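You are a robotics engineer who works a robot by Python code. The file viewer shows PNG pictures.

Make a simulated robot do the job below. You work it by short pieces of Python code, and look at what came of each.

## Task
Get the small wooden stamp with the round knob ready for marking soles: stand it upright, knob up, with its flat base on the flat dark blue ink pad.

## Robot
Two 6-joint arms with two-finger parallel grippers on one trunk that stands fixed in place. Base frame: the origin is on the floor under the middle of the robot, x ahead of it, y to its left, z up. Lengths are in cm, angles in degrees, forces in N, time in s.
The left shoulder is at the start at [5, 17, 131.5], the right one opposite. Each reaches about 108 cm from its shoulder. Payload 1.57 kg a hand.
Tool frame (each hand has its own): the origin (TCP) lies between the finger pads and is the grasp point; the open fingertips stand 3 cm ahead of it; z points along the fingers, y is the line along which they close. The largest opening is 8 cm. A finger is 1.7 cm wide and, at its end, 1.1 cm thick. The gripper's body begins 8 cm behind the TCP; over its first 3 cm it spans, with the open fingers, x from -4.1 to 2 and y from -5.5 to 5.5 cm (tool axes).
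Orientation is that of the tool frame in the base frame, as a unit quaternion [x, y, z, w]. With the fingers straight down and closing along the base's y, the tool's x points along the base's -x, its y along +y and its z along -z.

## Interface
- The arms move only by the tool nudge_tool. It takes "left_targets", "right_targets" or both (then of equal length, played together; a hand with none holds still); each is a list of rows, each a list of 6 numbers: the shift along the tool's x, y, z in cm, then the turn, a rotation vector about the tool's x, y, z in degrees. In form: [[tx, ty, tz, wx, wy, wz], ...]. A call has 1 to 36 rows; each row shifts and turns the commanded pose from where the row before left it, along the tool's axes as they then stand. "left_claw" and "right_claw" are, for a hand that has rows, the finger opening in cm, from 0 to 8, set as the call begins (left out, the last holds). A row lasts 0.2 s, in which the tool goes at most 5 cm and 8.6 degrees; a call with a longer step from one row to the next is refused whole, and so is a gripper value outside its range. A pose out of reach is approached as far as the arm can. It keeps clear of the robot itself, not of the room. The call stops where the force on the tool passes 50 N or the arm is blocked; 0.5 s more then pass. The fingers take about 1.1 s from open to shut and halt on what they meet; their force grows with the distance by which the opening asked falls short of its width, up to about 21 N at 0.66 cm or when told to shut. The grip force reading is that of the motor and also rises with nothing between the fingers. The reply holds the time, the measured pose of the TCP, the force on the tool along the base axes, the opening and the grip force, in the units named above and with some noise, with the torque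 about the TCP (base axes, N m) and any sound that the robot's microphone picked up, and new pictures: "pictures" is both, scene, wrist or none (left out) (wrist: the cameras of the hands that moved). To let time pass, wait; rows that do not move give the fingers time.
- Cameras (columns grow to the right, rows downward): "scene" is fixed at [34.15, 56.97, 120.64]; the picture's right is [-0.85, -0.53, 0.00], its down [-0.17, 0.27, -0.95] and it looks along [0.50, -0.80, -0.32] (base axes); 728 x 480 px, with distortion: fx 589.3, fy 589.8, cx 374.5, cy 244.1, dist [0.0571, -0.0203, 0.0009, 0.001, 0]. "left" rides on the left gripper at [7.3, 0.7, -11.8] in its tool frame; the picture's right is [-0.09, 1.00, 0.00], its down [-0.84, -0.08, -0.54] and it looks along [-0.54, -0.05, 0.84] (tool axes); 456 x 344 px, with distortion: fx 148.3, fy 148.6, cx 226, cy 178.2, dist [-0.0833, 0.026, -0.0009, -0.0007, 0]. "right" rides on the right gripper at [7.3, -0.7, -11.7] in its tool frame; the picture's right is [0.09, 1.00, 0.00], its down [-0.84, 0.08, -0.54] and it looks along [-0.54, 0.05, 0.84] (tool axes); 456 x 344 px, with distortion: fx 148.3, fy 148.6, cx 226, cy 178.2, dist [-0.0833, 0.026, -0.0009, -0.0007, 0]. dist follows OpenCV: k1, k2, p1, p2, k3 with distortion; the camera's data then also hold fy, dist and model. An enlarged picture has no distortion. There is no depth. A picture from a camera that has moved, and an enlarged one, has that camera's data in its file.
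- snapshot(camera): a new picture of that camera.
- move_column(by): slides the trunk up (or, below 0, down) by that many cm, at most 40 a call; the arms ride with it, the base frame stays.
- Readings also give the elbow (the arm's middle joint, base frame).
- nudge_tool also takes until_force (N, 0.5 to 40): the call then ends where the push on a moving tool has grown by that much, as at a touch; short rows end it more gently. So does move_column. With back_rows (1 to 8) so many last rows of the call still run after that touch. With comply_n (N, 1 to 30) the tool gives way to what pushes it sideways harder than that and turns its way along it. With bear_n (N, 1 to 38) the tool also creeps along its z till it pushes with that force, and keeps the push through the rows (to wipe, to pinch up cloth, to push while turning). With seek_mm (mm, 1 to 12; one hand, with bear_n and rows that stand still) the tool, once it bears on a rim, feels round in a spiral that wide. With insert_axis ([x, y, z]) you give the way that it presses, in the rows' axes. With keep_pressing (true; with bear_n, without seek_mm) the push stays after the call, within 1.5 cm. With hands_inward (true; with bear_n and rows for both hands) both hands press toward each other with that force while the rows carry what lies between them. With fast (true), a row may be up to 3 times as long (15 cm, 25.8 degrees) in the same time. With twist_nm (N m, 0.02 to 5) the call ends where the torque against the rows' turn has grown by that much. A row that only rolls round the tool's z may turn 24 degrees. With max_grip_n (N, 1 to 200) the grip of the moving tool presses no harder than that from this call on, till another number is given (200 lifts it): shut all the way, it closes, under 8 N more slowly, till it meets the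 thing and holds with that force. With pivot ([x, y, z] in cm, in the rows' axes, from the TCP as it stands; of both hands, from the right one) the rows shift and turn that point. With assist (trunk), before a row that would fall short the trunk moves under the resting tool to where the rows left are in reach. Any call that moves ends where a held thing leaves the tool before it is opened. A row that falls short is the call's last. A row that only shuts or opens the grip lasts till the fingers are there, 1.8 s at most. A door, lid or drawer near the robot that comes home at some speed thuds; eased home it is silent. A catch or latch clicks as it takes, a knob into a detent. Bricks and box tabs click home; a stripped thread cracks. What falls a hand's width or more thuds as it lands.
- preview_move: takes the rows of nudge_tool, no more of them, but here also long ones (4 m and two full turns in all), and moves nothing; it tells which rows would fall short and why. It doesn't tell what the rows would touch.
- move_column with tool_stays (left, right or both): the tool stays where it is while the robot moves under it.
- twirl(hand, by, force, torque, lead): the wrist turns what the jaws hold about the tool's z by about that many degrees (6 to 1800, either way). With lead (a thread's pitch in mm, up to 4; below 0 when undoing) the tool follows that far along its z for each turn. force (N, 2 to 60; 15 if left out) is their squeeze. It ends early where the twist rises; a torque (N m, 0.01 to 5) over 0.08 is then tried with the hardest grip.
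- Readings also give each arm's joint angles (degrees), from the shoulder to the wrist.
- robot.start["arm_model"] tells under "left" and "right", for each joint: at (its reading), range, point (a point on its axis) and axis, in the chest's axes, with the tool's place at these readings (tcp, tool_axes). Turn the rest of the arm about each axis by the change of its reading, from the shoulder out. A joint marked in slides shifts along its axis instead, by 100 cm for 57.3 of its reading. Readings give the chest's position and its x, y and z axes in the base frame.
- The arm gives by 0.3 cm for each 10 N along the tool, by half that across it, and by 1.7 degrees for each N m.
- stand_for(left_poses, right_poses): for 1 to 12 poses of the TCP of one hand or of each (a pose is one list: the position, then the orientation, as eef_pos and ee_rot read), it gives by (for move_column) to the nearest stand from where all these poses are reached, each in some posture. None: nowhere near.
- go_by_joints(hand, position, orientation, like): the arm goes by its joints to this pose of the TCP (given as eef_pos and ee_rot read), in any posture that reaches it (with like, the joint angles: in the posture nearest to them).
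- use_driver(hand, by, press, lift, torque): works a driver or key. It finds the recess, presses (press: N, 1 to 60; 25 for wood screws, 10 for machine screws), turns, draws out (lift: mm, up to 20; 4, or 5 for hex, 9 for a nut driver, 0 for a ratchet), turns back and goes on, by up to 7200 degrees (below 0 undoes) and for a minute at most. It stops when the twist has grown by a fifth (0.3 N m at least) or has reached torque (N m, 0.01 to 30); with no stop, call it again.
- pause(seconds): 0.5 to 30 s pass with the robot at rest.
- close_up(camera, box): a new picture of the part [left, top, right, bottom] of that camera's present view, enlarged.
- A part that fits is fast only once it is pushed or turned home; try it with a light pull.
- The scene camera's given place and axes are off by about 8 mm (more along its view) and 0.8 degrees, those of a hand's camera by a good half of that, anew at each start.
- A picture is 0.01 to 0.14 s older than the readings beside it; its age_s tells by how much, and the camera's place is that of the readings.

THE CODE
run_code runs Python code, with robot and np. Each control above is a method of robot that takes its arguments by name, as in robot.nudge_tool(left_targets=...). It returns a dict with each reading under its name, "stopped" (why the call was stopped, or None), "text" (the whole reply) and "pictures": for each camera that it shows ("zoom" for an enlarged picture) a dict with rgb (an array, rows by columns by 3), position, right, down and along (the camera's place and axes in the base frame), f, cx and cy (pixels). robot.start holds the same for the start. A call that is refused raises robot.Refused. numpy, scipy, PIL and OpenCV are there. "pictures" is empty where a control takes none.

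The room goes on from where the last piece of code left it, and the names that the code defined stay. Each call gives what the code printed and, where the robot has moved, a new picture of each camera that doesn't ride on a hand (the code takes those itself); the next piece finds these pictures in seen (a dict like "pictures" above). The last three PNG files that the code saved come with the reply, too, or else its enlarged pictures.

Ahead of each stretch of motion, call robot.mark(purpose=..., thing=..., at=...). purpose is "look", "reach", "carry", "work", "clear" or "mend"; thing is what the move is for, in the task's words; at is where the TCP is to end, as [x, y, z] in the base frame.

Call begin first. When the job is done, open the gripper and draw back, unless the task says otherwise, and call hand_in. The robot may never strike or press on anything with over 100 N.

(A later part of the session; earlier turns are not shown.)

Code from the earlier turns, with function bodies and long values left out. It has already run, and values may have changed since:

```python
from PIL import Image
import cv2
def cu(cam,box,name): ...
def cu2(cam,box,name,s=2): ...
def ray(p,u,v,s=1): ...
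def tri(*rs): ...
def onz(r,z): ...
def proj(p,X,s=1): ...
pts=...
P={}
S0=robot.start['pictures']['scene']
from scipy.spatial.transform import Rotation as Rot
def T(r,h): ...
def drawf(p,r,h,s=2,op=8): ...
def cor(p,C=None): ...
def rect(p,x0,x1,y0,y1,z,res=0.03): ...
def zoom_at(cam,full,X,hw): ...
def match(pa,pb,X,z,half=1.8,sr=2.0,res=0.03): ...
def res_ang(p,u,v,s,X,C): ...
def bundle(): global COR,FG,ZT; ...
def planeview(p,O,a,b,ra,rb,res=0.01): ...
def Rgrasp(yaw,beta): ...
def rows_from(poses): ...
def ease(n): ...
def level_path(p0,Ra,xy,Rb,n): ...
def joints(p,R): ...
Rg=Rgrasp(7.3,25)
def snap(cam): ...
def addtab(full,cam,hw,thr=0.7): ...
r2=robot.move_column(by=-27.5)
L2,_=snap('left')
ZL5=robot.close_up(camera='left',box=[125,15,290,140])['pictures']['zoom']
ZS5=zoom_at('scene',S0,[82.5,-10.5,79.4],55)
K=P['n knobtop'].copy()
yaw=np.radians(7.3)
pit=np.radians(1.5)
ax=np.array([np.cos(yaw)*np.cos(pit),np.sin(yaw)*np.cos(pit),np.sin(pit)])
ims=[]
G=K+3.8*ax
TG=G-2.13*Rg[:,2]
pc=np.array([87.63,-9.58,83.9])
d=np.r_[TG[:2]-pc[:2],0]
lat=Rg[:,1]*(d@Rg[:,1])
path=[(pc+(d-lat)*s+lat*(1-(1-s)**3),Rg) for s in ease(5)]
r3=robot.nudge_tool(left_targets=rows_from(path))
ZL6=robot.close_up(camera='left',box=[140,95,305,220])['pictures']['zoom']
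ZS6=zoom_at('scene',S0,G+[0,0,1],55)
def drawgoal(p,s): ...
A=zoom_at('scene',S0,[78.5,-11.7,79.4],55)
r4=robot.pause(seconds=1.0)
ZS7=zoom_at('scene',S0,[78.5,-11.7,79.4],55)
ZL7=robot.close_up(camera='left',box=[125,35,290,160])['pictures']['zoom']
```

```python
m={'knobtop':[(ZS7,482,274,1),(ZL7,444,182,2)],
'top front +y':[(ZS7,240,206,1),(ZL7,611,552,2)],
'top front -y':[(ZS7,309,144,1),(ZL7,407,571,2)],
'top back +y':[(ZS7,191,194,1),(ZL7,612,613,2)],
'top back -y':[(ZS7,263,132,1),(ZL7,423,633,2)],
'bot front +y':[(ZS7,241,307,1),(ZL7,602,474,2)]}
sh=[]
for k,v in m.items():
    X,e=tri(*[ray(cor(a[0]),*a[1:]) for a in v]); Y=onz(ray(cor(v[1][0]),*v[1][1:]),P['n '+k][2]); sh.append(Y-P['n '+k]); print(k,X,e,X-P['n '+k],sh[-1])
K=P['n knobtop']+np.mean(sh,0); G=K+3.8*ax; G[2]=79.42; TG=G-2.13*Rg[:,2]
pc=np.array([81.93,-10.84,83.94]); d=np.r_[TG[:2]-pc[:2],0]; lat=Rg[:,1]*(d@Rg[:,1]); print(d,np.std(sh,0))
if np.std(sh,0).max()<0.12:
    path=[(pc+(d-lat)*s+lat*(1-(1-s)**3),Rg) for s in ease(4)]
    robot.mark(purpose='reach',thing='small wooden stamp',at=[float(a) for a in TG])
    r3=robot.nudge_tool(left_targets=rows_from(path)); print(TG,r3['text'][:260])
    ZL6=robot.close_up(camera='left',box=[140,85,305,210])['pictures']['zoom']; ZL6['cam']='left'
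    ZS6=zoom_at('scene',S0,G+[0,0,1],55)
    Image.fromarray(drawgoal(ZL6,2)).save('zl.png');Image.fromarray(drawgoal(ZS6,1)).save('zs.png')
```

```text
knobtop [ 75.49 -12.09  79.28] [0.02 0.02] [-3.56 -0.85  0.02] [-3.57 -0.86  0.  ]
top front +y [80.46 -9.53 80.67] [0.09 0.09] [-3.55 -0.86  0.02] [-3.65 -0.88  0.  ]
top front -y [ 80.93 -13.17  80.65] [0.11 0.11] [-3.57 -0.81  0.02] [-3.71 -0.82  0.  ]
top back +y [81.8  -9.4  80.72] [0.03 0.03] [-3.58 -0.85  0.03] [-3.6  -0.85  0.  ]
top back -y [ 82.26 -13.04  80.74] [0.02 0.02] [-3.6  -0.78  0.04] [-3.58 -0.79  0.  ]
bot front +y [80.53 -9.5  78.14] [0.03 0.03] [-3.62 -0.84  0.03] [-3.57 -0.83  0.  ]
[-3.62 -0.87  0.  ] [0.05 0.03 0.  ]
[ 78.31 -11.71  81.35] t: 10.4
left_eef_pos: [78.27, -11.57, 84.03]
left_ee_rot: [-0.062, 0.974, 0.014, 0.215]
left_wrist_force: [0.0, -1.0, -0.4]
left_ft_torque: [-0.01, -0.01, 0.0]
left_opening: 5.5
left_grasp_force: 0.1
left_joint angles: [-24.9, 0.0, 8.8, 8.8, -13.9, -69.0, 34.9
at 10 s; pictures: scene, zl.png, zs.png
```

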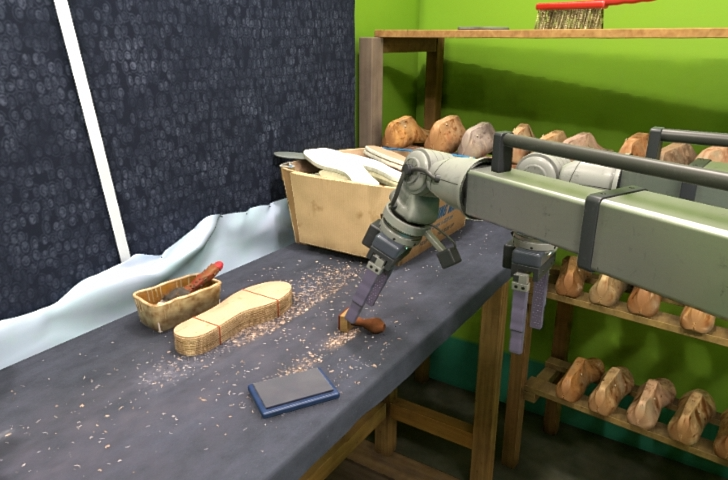

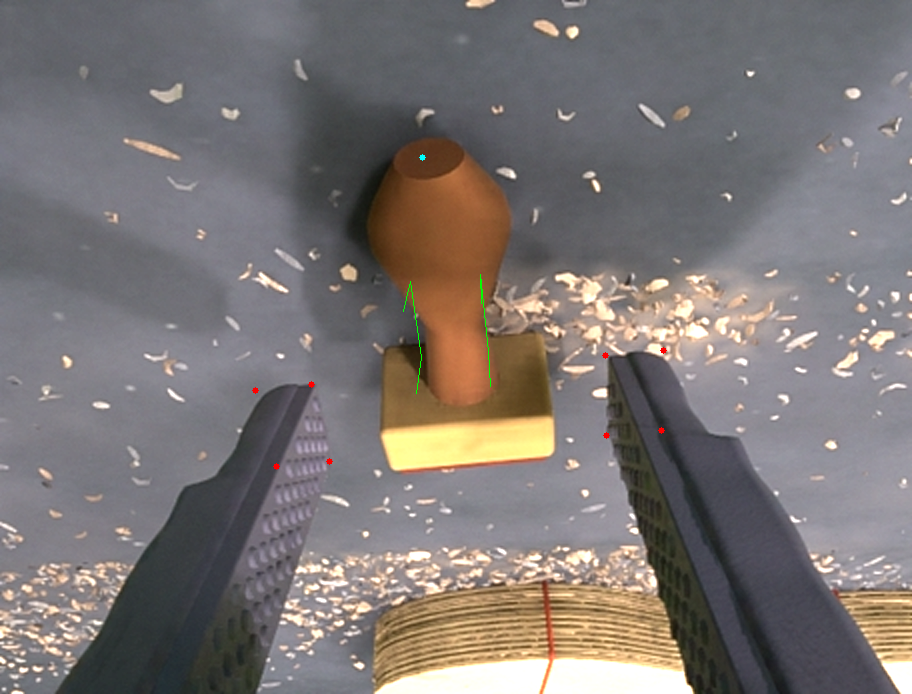

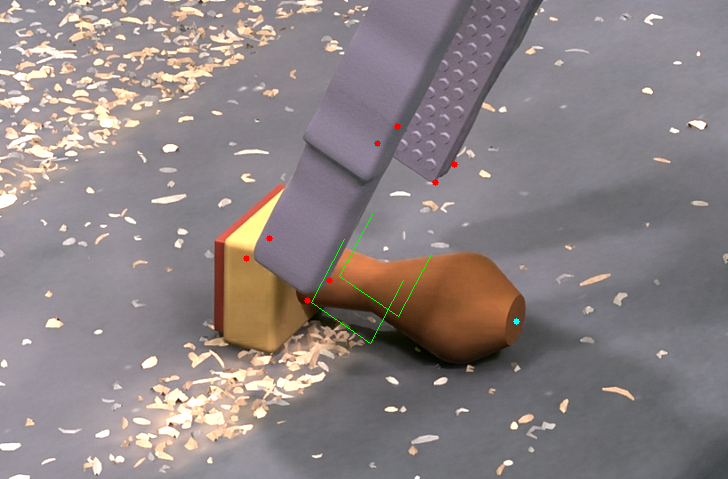

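```python
robot.mark(purpose='reach',thing='small wooden stamp',at=[float(a) for a in TG])
r3=robot.move_column(by=-2.6,until_force=6); print(r3['stopped'],r3['text'][:260])
ZL6=robot.close_up(camera='left',box=[150,105,300,218])['pictures']['zoom']; ZL6['cam']='left'
ZS6=zoom_at('scene',S0,G+[0,0,1],55)
Image.fromarray(drawgoal(ZL6,2)).save('zl.png');Image.fromarray(drawgoal(ZS6,1)).save('zs.png')
```

```text
None t: 12.6
left_eef_pos: [78.3, -11.67, 81.3]
left_ee_rot: [-0.062, 0.974, 0.014, 0.215]
left_wrist_force: [-0.4, -0.1, 0.3]
left_ft_torque: [0.01, 0.01, -0.02]
left_opening: 5.5
left_grasp_force: 0.0
left_joint angles: [-25.0, 0.0, 8.8, 8.8, -14.0, -69.0, 34.9]
at 13 s; pictures: scene, zl.png, zs.png
```

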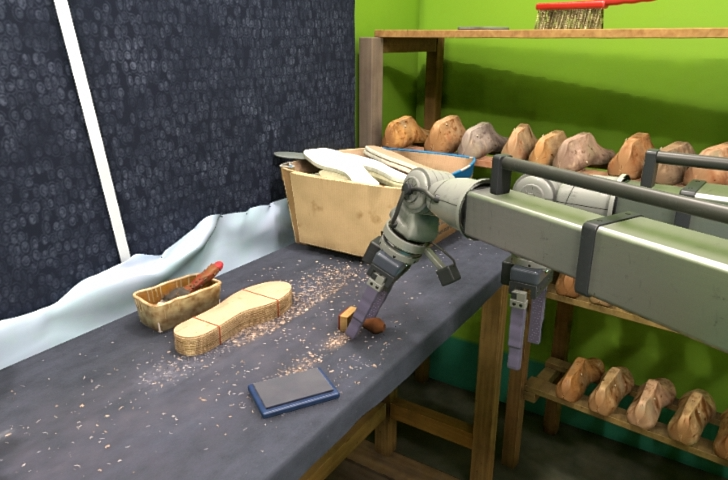

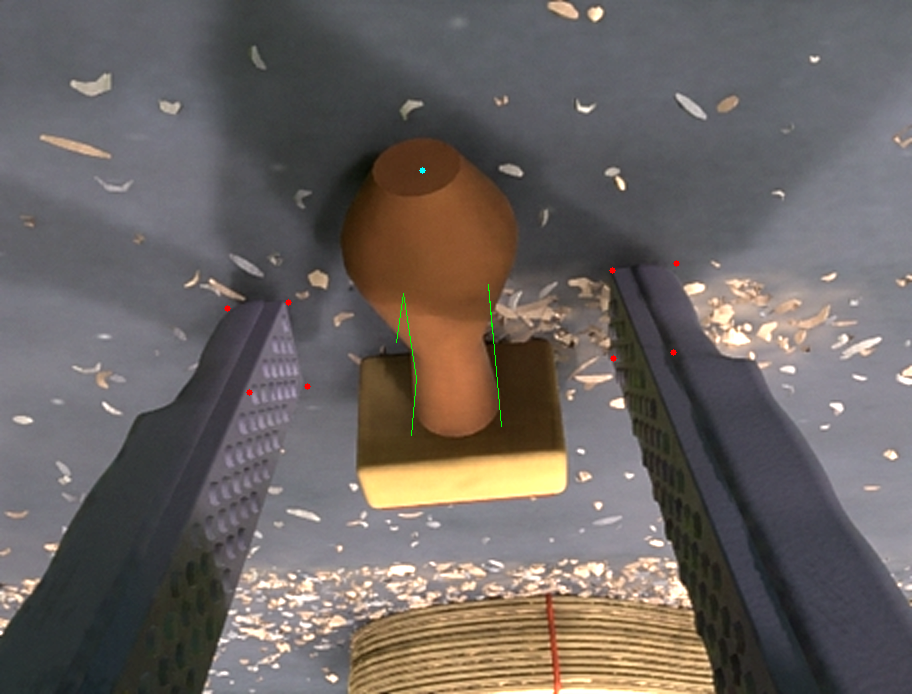

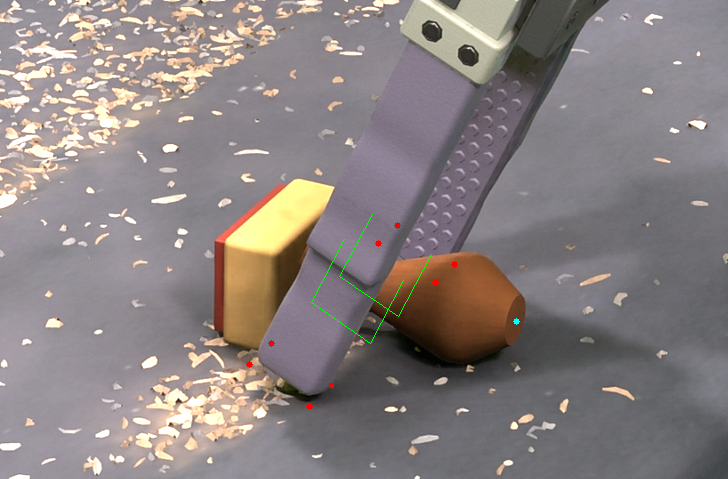

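```python
robot.mark(purpose='reach',thing='small wooden stamp',at=[float(a) for a in TG])
r5=robot.nudge_tool(left_targets=[[0,0,0,0,0,0]],left_claw=0); print(r5['stopped'],r5['text'][:260])
BOXH=[160,112,290,210]
ZL8=robot.close_up(camera='left',box=BOXH)['pictures']['zoom']; ZL8['cam']='left'
ZS8=zoom_at('scene',S0,G+[0,0,1],55)
Image.fromarray(ZL8['rgb']).resize((912,694),Image.LANCZOS).save('zl.png');Image.fromarray(ZS8['rgb']).save('zs.png')
def fk(j,wz):
    psi,L,j5,j6,j7=j
    R=(Rot.from_euler('z',psi,degrees=True)*Rot.from_euler('x',-j5,degrees=True)*Rot.from_euler('y',-(j6+90),degrees=True)*Rot.from_euler('z',j7,degrees=True)).as_matrix()@np.diag([-1,1,-1])
    W=np.array([4.96+L*np.cos(np.radians(psi)),17.05+L*np.sin(np.radians(psi)),wz]); return W+22*R[:,2],R
PADC=np.mean([P['pad '+c] for c in 'ABCD'],0)
Rf=Rgrasp(62-180,-66.5); pf=PADC+[0,0,3.2]-2.13*Rf[:,2]
ja,Wa=joints(TG+[0,0,4],Rg); jb,_=joints(pf,Rf); print(ja,jb)
path=[fk(ja+(jb-ja)*s,Wa[2]) for s in ease(24)]
for p,R in path[::3]: print(p+2.13*R[:,2], p+R@[7.3,.7,-11.8])
rw=np.array(rows_from(path)); print(np.linalg.norm(rw[:,:3],axis=1).max(),np.linalg.norm(rw[:,3:],axis=1).max(),np.linalg.norm(rw[:,3:],axis=1).sum())
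print(robot.preview_move(left_targets=rw.tolist())['text'])
```

```text
None t: 13.8
left_eef_pos: [78.34, -11.65, 81.3]
left_ee_rot: [-0.061, 0.975, 0.014, 0.215]
left_wrist_force: [0.1, -0.5, 0.3]
left_mean force: [0.04, -0.1, 0.26]
left_ft_torque: [0.02, 0.0, 0.0]
left_opening: 1.51
left_grasp_force: 21.3
left_joint angles: [-25.0, 
[-25.03  70.77 -14.   -69.08  34.92] [-25.1   68.1  -66.47 -87.34 -91.16]
[ 79.2  -11.59  83.42] [ 66.71 -12.49  92.96]
[ 79.19 -10.61  83.54] [ 66.66 -11.25  93.05]
[79.15 -8.04 84.05] [66.77 -8.11 93.77]
[79.04 -4.49 85.24] [67.43 -4.29 95.87]
[78.79 -0.64 87.26] [68.72 -1.34 99.34]
[78.35  2.85 89.91] [ 70.3   -0.15 103.09]
[77.78  5.51 92.66] [ 71.72  -0.38 105.94]
[77.25  7.14 94.81] [ 72.67  -1.03 107.47]
[77.02  7.69 95.67] [ 73.01  -1.34 107.92]
1.366137452388052 9.211633410148552 147.19952271486005
every row is in reach
at 14 s; pictures: scene, zl.png, zs.png
```

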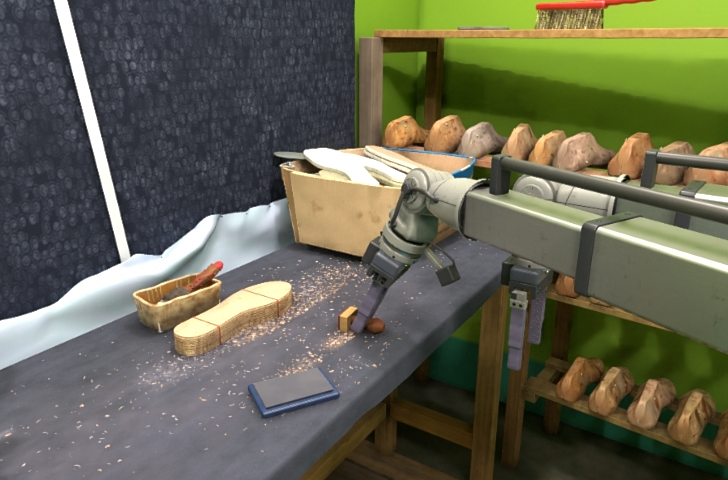

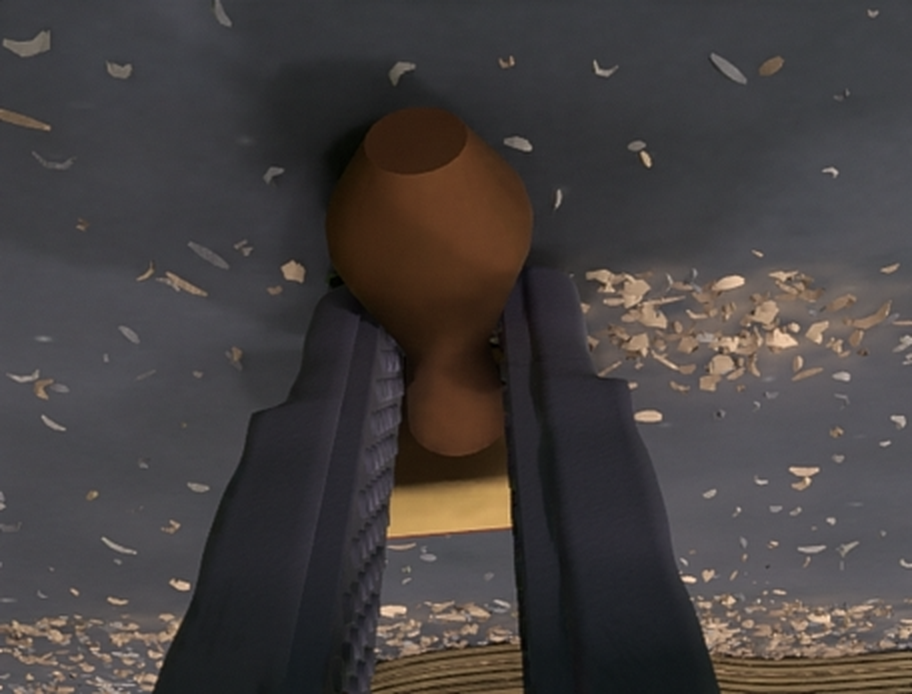

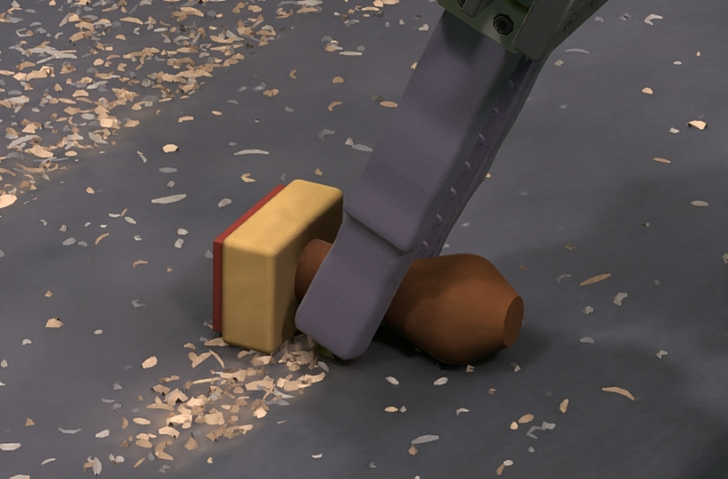

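```python
robot.mark(purpose='carry',thing='small wooden stamp',at=[float(a) for a in pf])
r6=robot.move_column(by=4); print(r6['stopped'],r6['text'][:260])
ZL9=robot.close_up(camera='left',box=BOXH)['pictures']['zoom']; ZL9['cam']='left'
ZS9=zoom_at('scene',S0,G+[0,0,4],55)
Image.fromarray(ZL9['rgb']).resize((912,694),Image.LANCZOS).save('zl.png');Image.fromarray(ZS9['rgb']).save('zs.png')
```

```text
None t: 14.9
left_eef_pos: [78.42, -11.56, 85.2]
left_ee_rot: [-0.061, 0.975, 0.013, 0.215]
left_wrist_force: [0.0, 0.1, -0.5]
left_ft_torque: [0.01, 0.01, 0.0]
left_opening: 1.51
left_grasp_force: 21.3
left_joint angles: [-24.9, 0.0, 8.8, 8.8, -13.9, -69.1, 34.8]
at 15 s; pictures: scene, zl.png, zs.png
```

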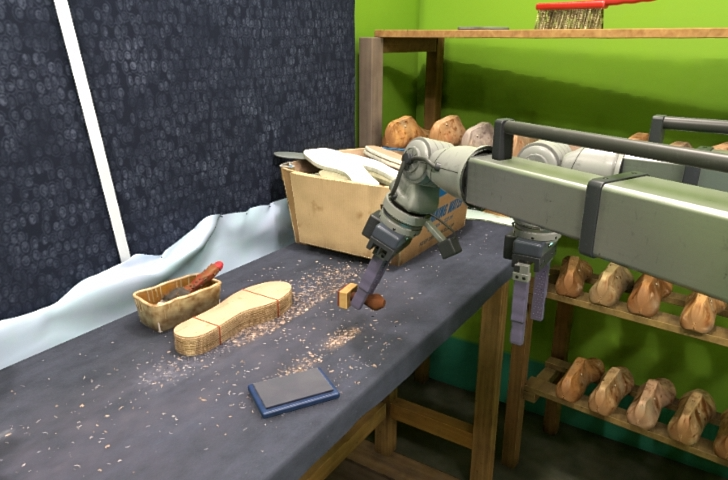

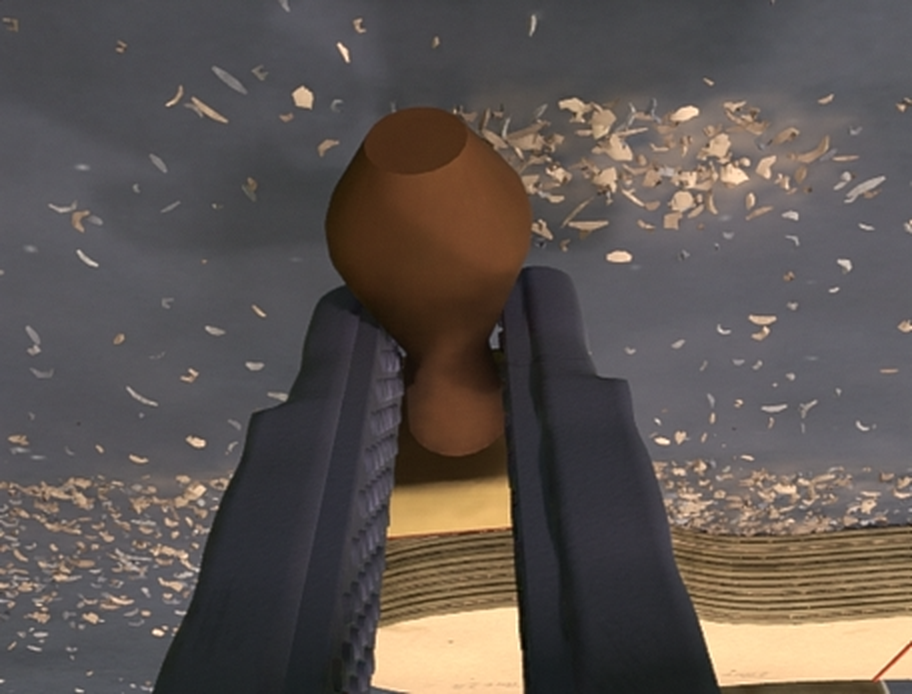

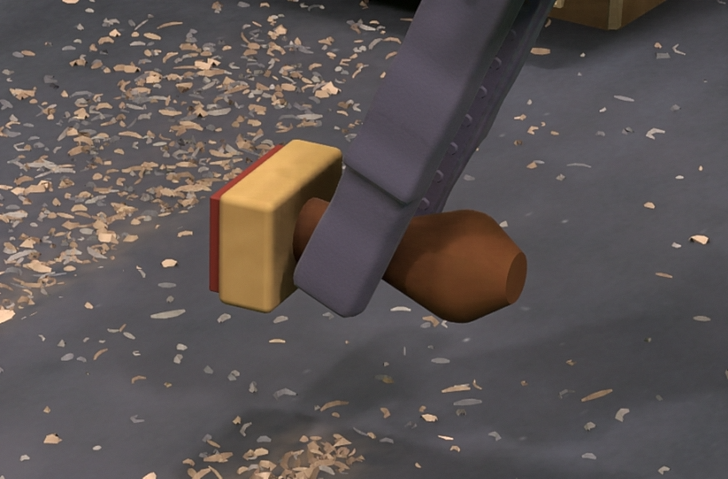

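```python
Rf=Rgrasp(62-180,-66.2); pf=PADC+[0,0,3.2]-2.1*Rf[:,2]
pc=np.array([78.33,-11.65,85.3])
ja,Wa=joints(pc,Rg); jb,_=joints(pf,Rf)
v=np.r_[.15,.4,.7,.9,np.ones(15),.9,.7,.4,.15]; ss=np.r_[0,np.cumsum(v)/v.sum()]
path=[fk(ja+(jb-ja)*s,Wa[2]) for s in ss]
rw=np.array(rows_from(path)); print(np.linalg.norm(rw[:,3:],axis=1).max())
robot.mark(purpose='carry',thing='small wooden stamp',at=[float(a) for a in pf])
r7=robot.nudge_tool(left_targets=rw.tolist()); print(r7['stopped'],r7['text'][:300],path[-1][0],Rot.from_matrix(Rf).as_quat().round(3).tolist())
L4,_=snap('left')
ZL10=robot.close_up(camera='left',box=BOXH)['pictures']['zoom']; ZL10['cam']='left'
t,R=T(r7,'left'); ZS10=zoom_at('scene',S0,t+2.1*R[:,2],65)
Image.fromarray(L4['rgb']).resize((912,688),Image.LANCZOS).save('l.png')
Image.fromarray(ZL10['rgb']).resize((912,694),Image.LANCZOS).save('zl.png');Image.fromarray(ZS10['rgb']).save('zs.png')
```

```text
7.878335686419278
None t: 19.9
left_eef_pos: [76.1, 6.14, 96.43]
left_ee_rot: [0.717, 0.434, 0.469, -0.281]
left_wrist_force: [-0.2, -0.2, 0.2]
left_ft_torque: [0.0, -0.02, -0.04]
left_opening: 1.51
left_grasp_force: 21.0
left_joint angles: [-25.0, 0.0, 8.0, 8.0, -66.2, -87.3, -90.9]
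left_elbow: [57.46, -7.31, 105.46]
rig [76.12  6.   96.36] [0.718, 0.431, 0.468, -0.281]
at 20 s; pictures: scene, l.png, zl.png, zs.png
```

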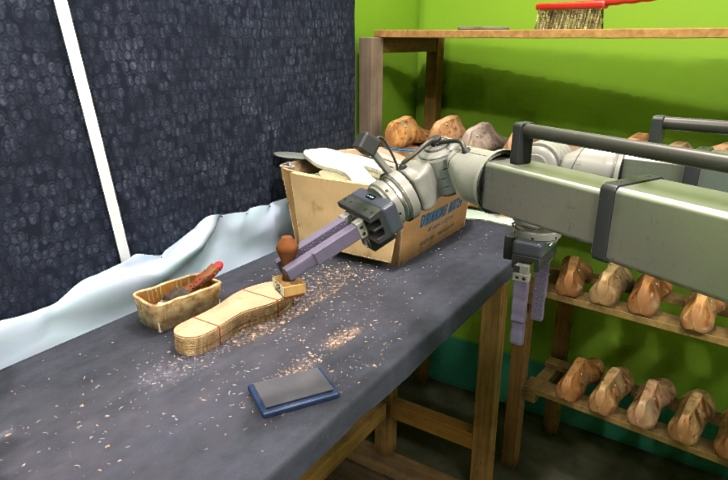

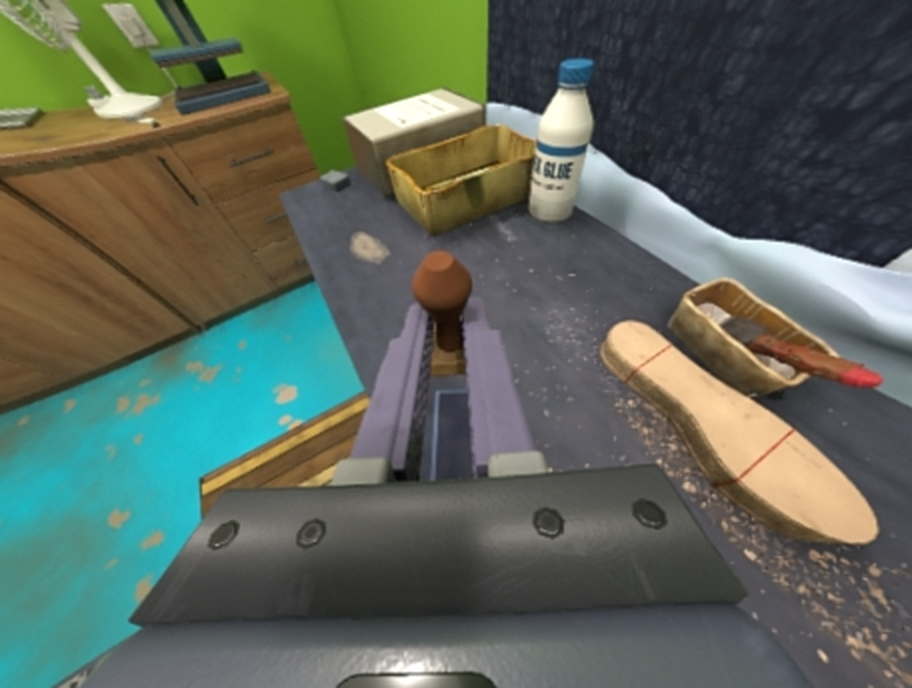

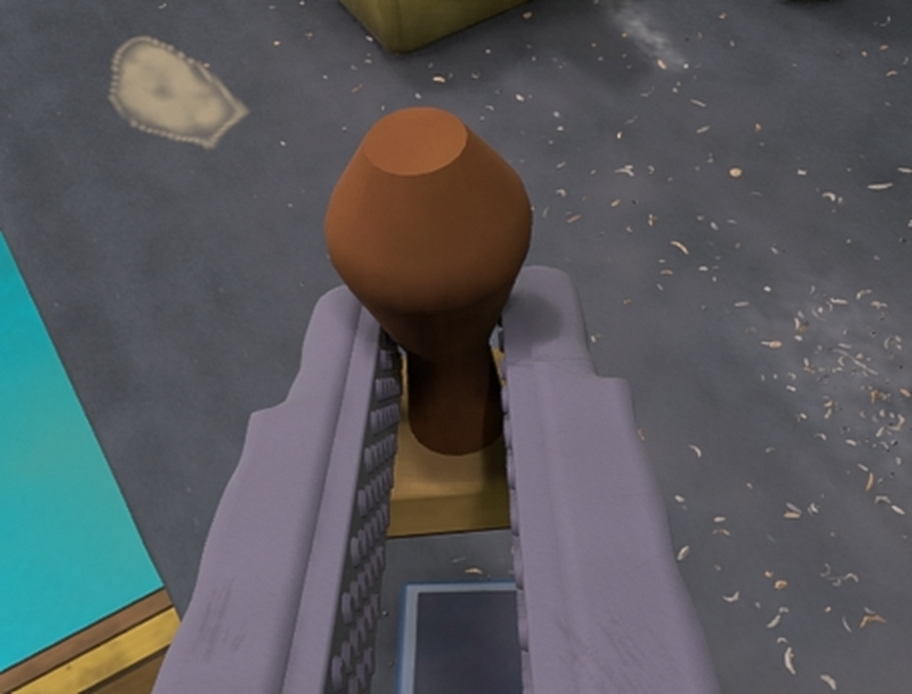

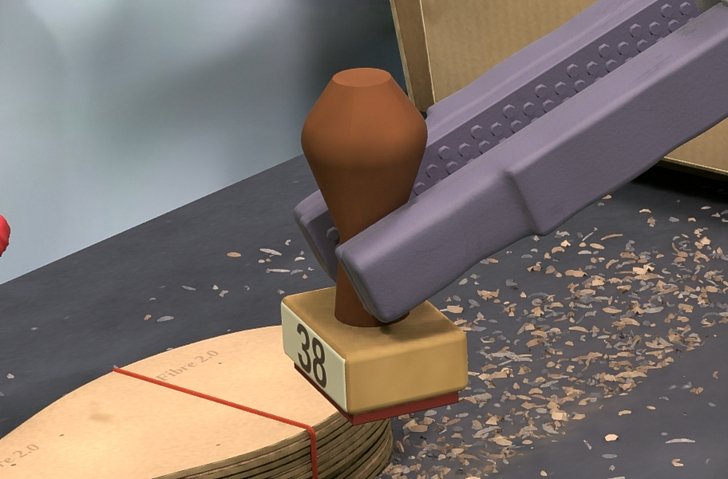

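```python
robot.mark(purpose='carry',thing='small wooden stamp',at=[float(a) for a in pf])
r8=robot.move_column(by=-12.1); print(r8['stopped'],r8['text'][:560])
ZS11=zoom_at('scene',S0,PADC+[0,0,3],70)
ZL11=robot.close_up(camera='left',box=BOXH)['pictures']['zoom']; ZL11['cam']='left'
t,R=T(r8,'left'); B=t+2.1*R[:,2]-[0,0,3.25]; print(B)
def overlay(p,B,s):
    im=cv2.resize(p['rgb'],None,fx=s,fy=s,interpolation=cv2.INTER_CUBIC); c=cor(p)
    u=np.array([np.cos(np.radians(62)),np.sin(np.radians(62)),0]); w=np.array([-u[1],u[0],0])
    cv2.polylines(im,[np.int32([proj(c,B+a*1.2*u+b*1.8*w,s) for a,b in((1,1),(1,-1),(-1,-1),(-1,1))])],True,(0,255,0),1)
    cv2.polylines(im,[np.int32([proj(c,B,s),proj(c,B+[0,0,7],s)])],False,(0,255,0),1)
    cv2.polylines(im,[np.int32([proj(c,P['pad '+k],s) for k in 'ABCD'])],True,(255,255,0),1)
    return im
Image.fromarray(overlay(ZS11,B,2)).save('zs.png');Image.fromarray(overlay(ZL11,B,2)).save('zl.png')
```

```text
None t: 21.8
left_eef_pos: [76.06, 5.92, 84.33]
left_ee_rot: [0.717, 0.433, 0.468, -0.281]
left_wrist_force: [0.2, -0.5, -1.5]
left_ft_torque: [-0.01, 0.0, -0.02]
left_opening: 1.51
left_grasp_force: 21.4
left_joint angles: [-25.0, 0.0, 8.0, 8.0, -66.1, -87.4, -91.0]
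left_elbow: [57.68, -7.57, 93.06]
right_eef_pos: [56.41, -21.3, 71.24]
right_ee_rot: [0.0, 1.0, -0.002, 0.0]
right_wrist_force: [-0.6, -0.7, -0.3]
right_ft_torque: [0.0, -0.02, 0.0]
right_opening: 8.0
right_grasp_force: 0.0
right_joint angles: [4.7, 0.0, 3.7, 2.9, -0.1, -90.0, -4.6]
right_elbow: 
[76.96  7.62 80.23]
at 22 s; pictures: scene, zs.png, zl.png
```

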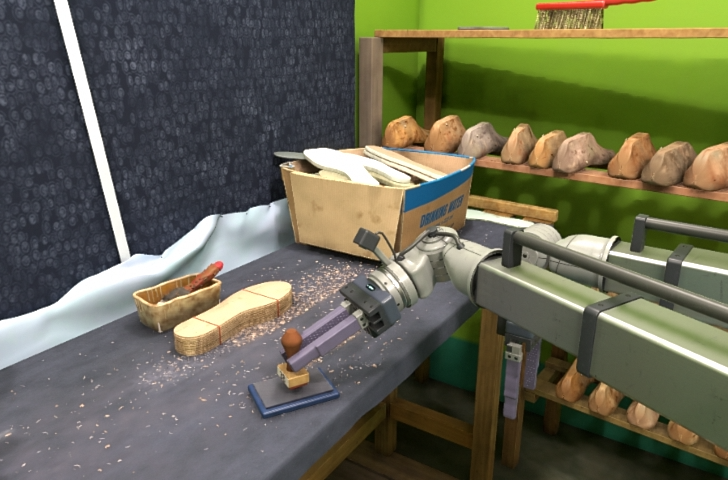

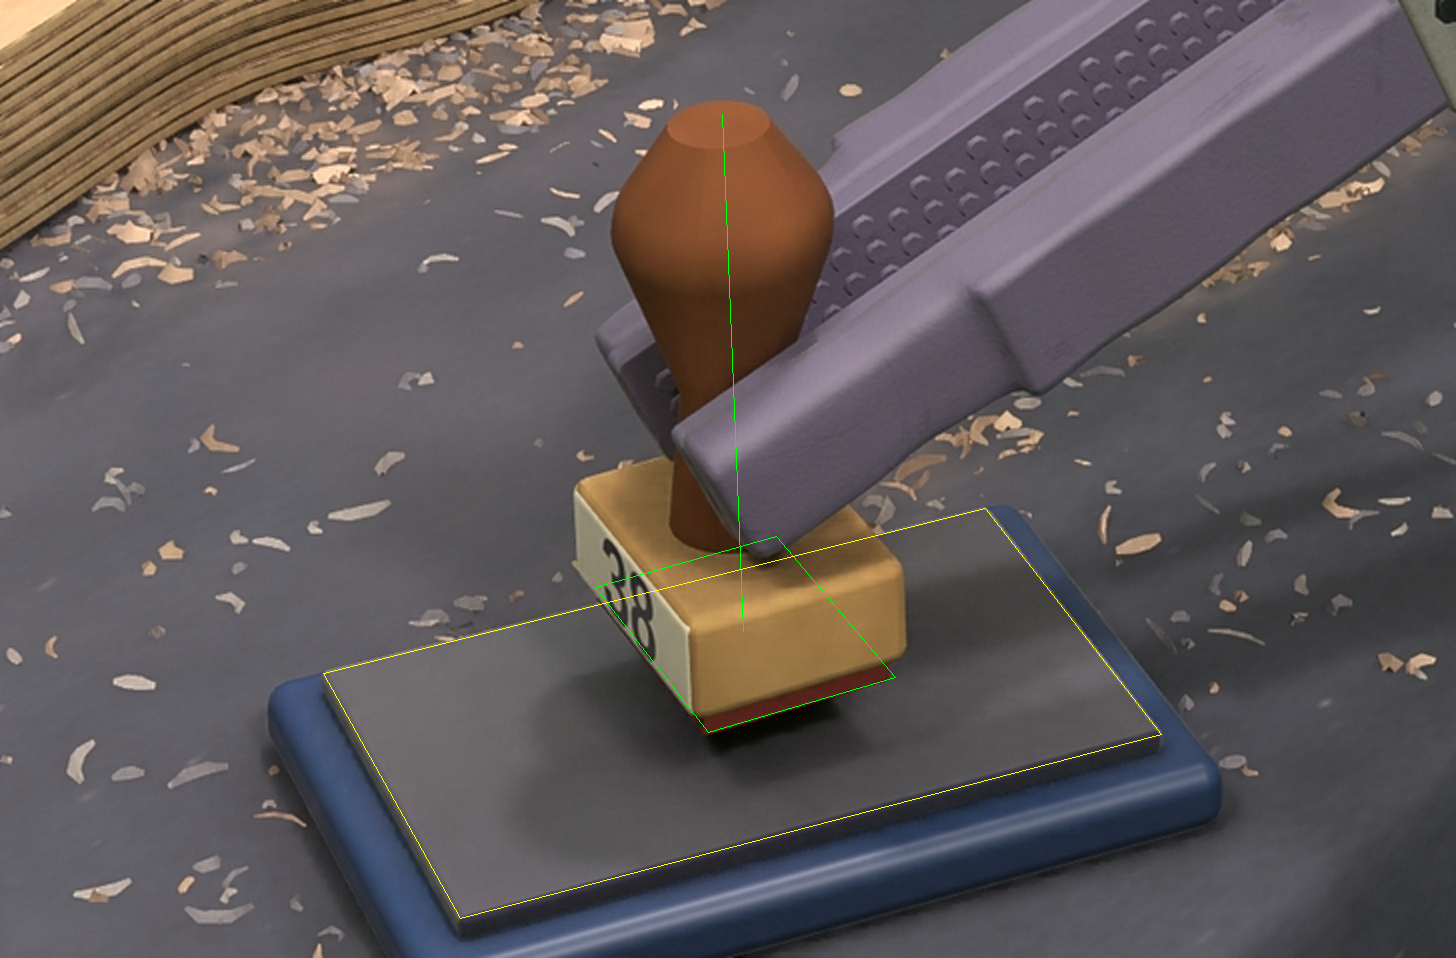

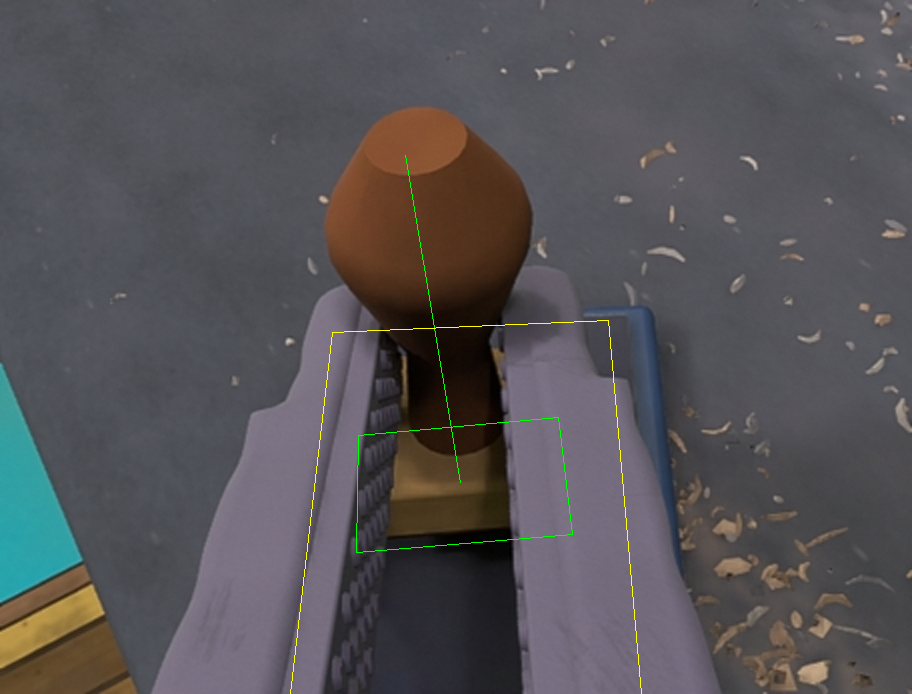

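```python
robot.mark(purpose='carry',thing='small wooden stamp',at=[float(a) for a in pf])
r9=robot.move_column(by=-1.15,until_force=2.5); print(r9['stopped'],r9['text'][:420])
ZS12=zoom_at('scene',S0,PADC+[0,0,2.5],70)
t,R=T(r9,'left'); B=t+2.1*R[:,2]-[0,0,3.25]; print(B)
Image.fromarray(ZS12['rgb']).resize((1456,958),Image.LANCZOS).save('zs.png')
ZL12=robot.close_up(camera='left',box=BOXH)['pictures']['zoom']; Image.fromarray(ZL12['rgb']).resize((912,694),Image.LANCZOS).save('zl.png')
```

```text
the force on the tool changed by as much as was asked; the commanded pose is now the measured one t: 23.3
left_eef_pos: [76.12, 6.06, 83.28]
left_ee_rot: [0.717, 0.433, 0.469, -0.281]
left_wrist_force: [0.3, 0.1, -0.1]
left_ft_torque: [-0.01, 0.02, -0.01]
left_opening: 1.47
left_grasp_force: 20.5
left_joint angles: [-25.0, 0.0, 8.0, 8.0, -66.1, -87.3, -91.0]
left_elbow: [57.53, -7.75, 92.22]
right_eef_pos: [56.52, -21.29, 70.05]
right_ee_rot: [0.0, 1.0, -0.002, 0.0]
right_wrist_force: [0.0, -0.3, -0.5]
right_ft_t
[77.02  7.76 79.18]
at 23 s; pictures: scene, zs.png, zl.png
```

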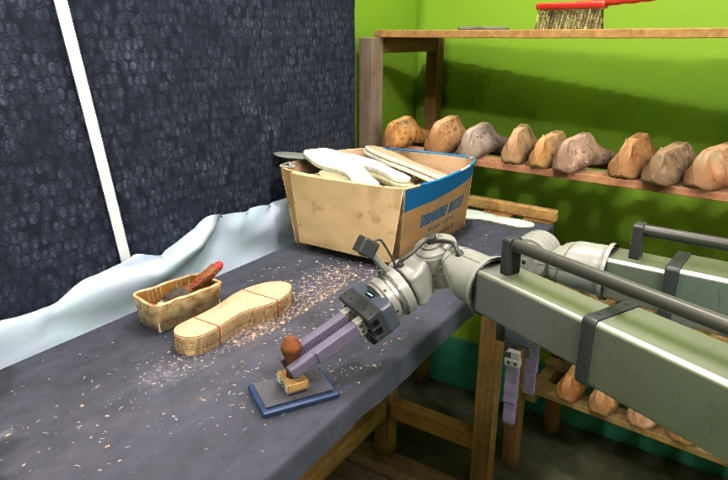

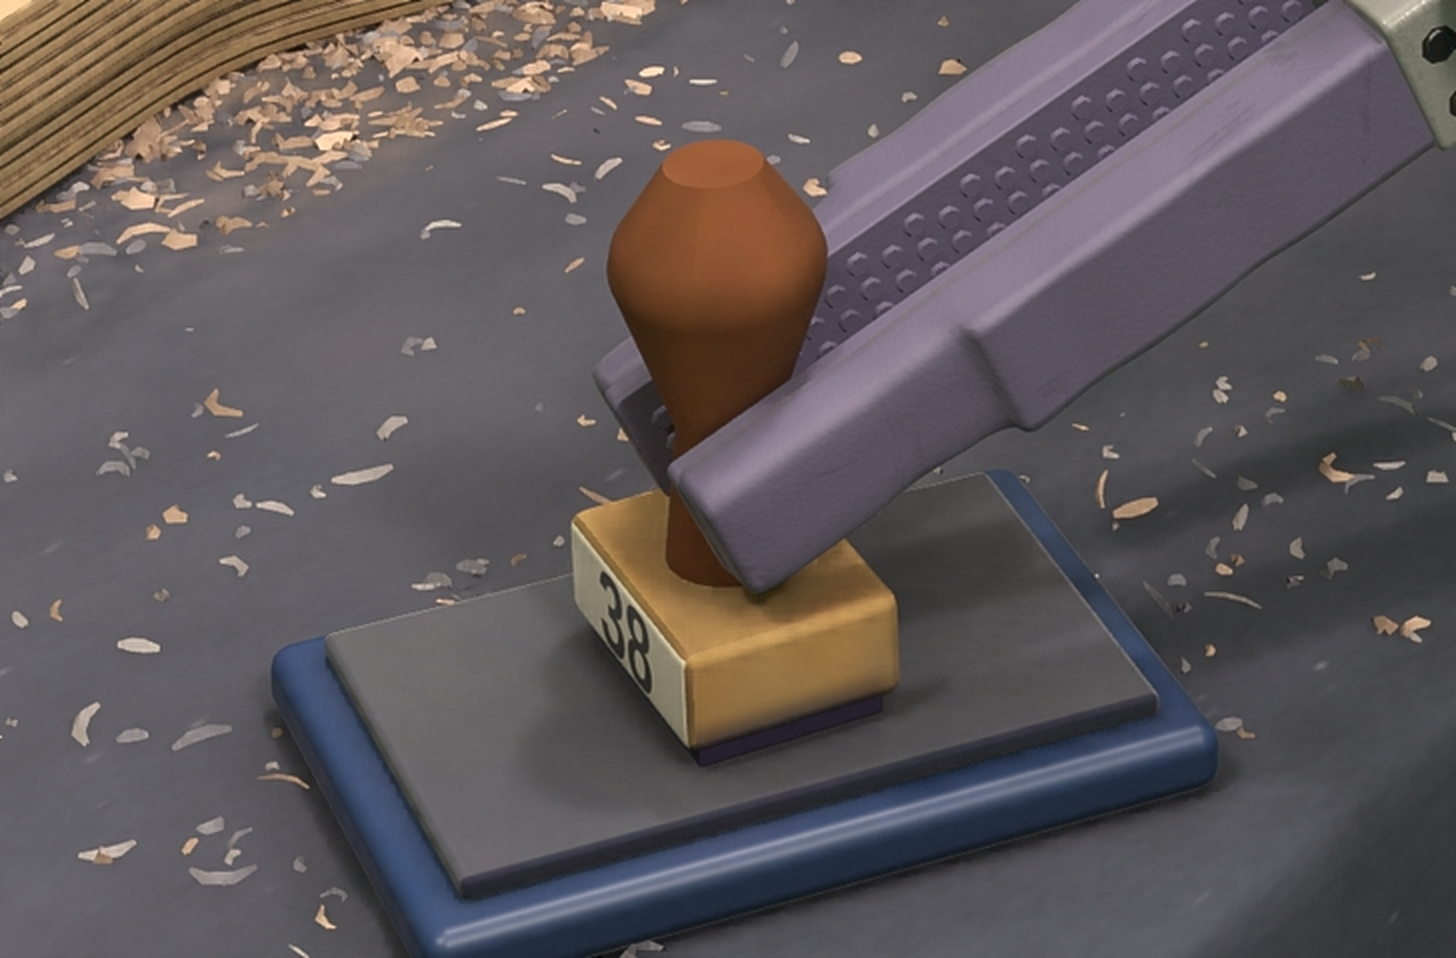

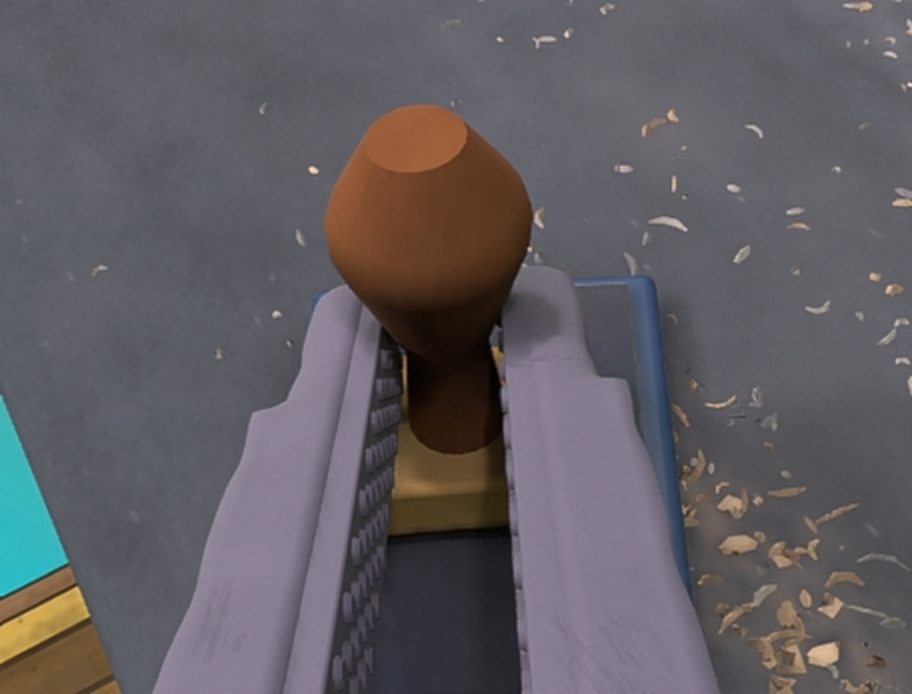

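```python
robot.mark(purpose='clear',thing='small wooden stamp',at=[float(a) for a in t+[0,0,18]])
r10=robot.nudge_tool(left_targets=[[0,0,0,0,0,0]],left_claw=8); print(r10['stopped'],r10['left_opening'])
if r10['left_opening']>6:
    r11=robot.move_column(by=18); print(r11['stopped'],r11['text'])
ZS13=zoom_at('scene',S0,PADC+[0,0,2.0],70); Image.fromarray(ZS13['rgb']).save('zs.png')
L5,_=snap('left'); Image.fromarray(L5['rgb']).resize((912,688),Image.LANCZOS).save('l.png')
```

```text
None 7.98
None t: 27.0
left_eef_pos: [76.05, 6.09, 101.34]
left_ee_rot: [0.718, 0.433, 0.468, -0.282]
left_wrist_force: [0.6, 0.2, 0.2]
left_ft_torque: [0.0, 0.04, 0.02]
left_opening: 7.98
left_grasp_force: 0.0
left_joint angles: [-25.0, 0.0, 8.0, 8.0, -66.1, -87.4, -91.1]
left_elbow: [57.57, -7.31, 110.58]
right_eef_pos: [56.35, -21.21, 88.26]
right_ee_rot: [0.001, 1.0, -0.002, 0.0]
right_wrist_force: [0.0, -0.6, -0.3]
right_ft_torque: [0.0, 0.03, -0.04]
right_opening: 8.0
right_grasp_force: 0.0
right_joint angles: [4.6, 0.0, 3.7, 2.9, -0.1, -90.0, -4.6]
right_elbow: [46.47, -20.51, 110.43]
trunk travel left (down, up): [-60.8, 36.2]
chest position: [0.09, -0.11, 110.21]
chest axes: [[1.0, 0.0, -0.0004], [0.0, 1.0, 0.0003], [0.0004, -0.0003, 1.0]]
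at 27 s; pictures: scene, zs.png, l.png
```

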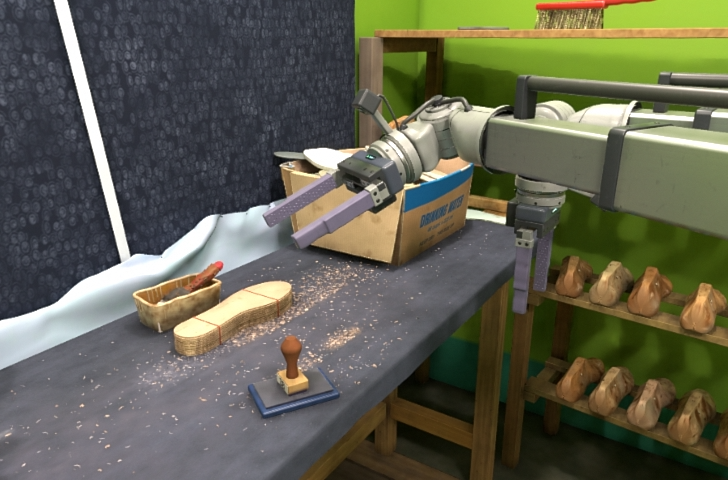

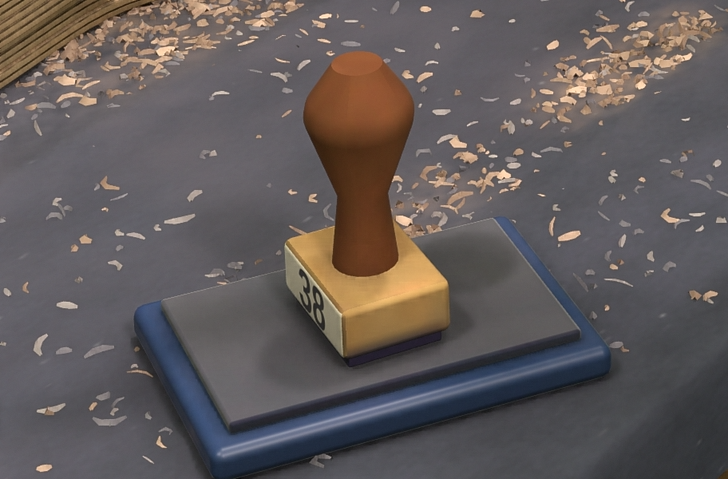

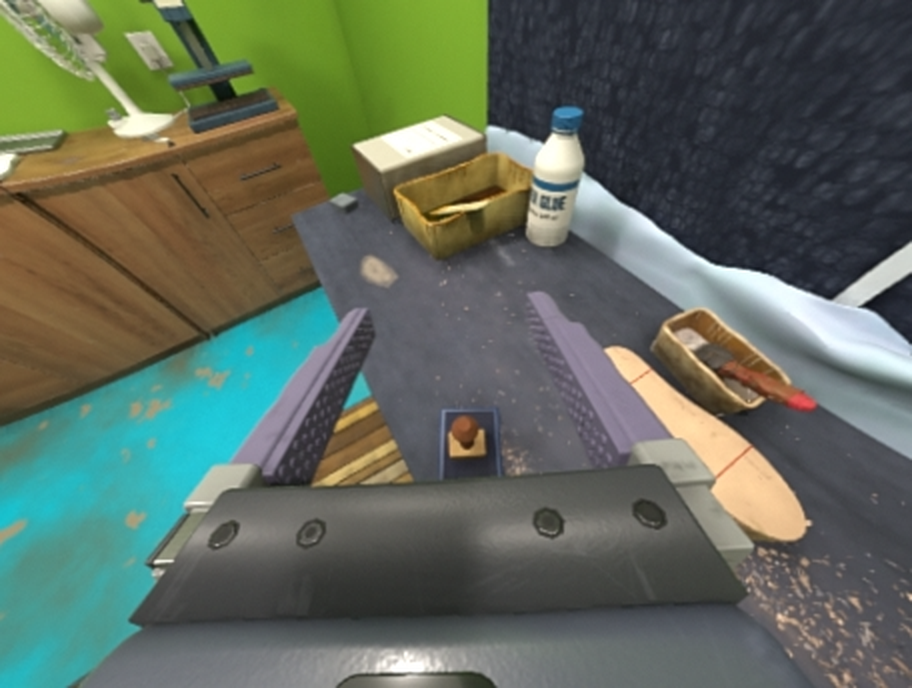

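```python
robot.pause(seconds=2)
Z=zoom_at('scene',S0,PADC+[0,0,2.0],70); Image.fromarray(Z['rgb']).save('zs.png')
```

```text
at 29 s; pictures: scene, zs.png
```

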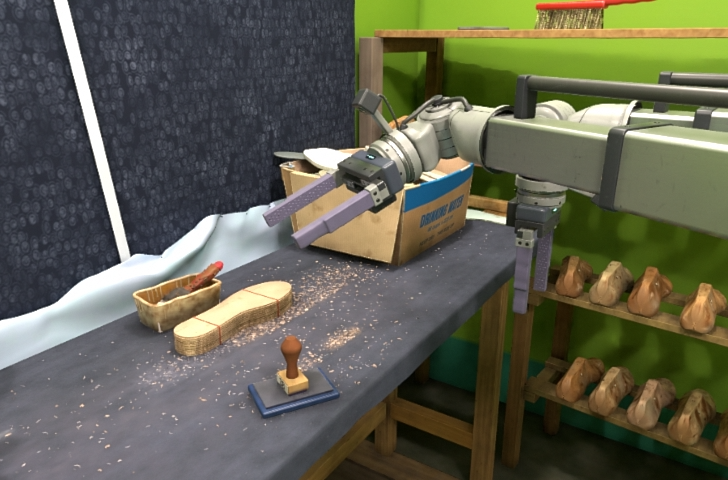

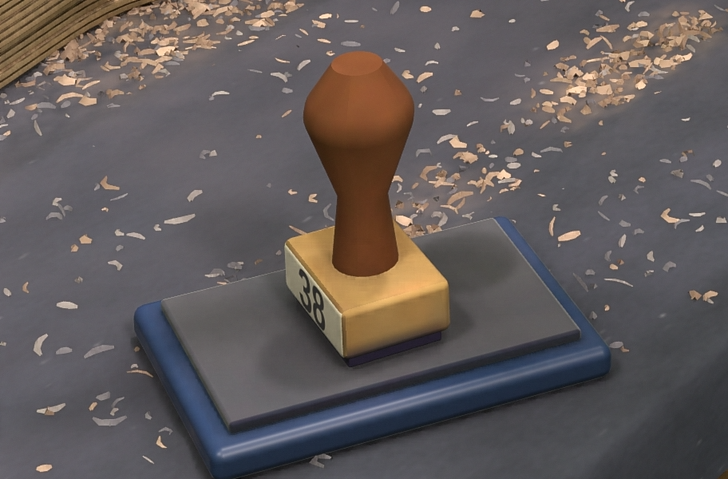

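Request:
hand_in()

```text
Handed in.
```

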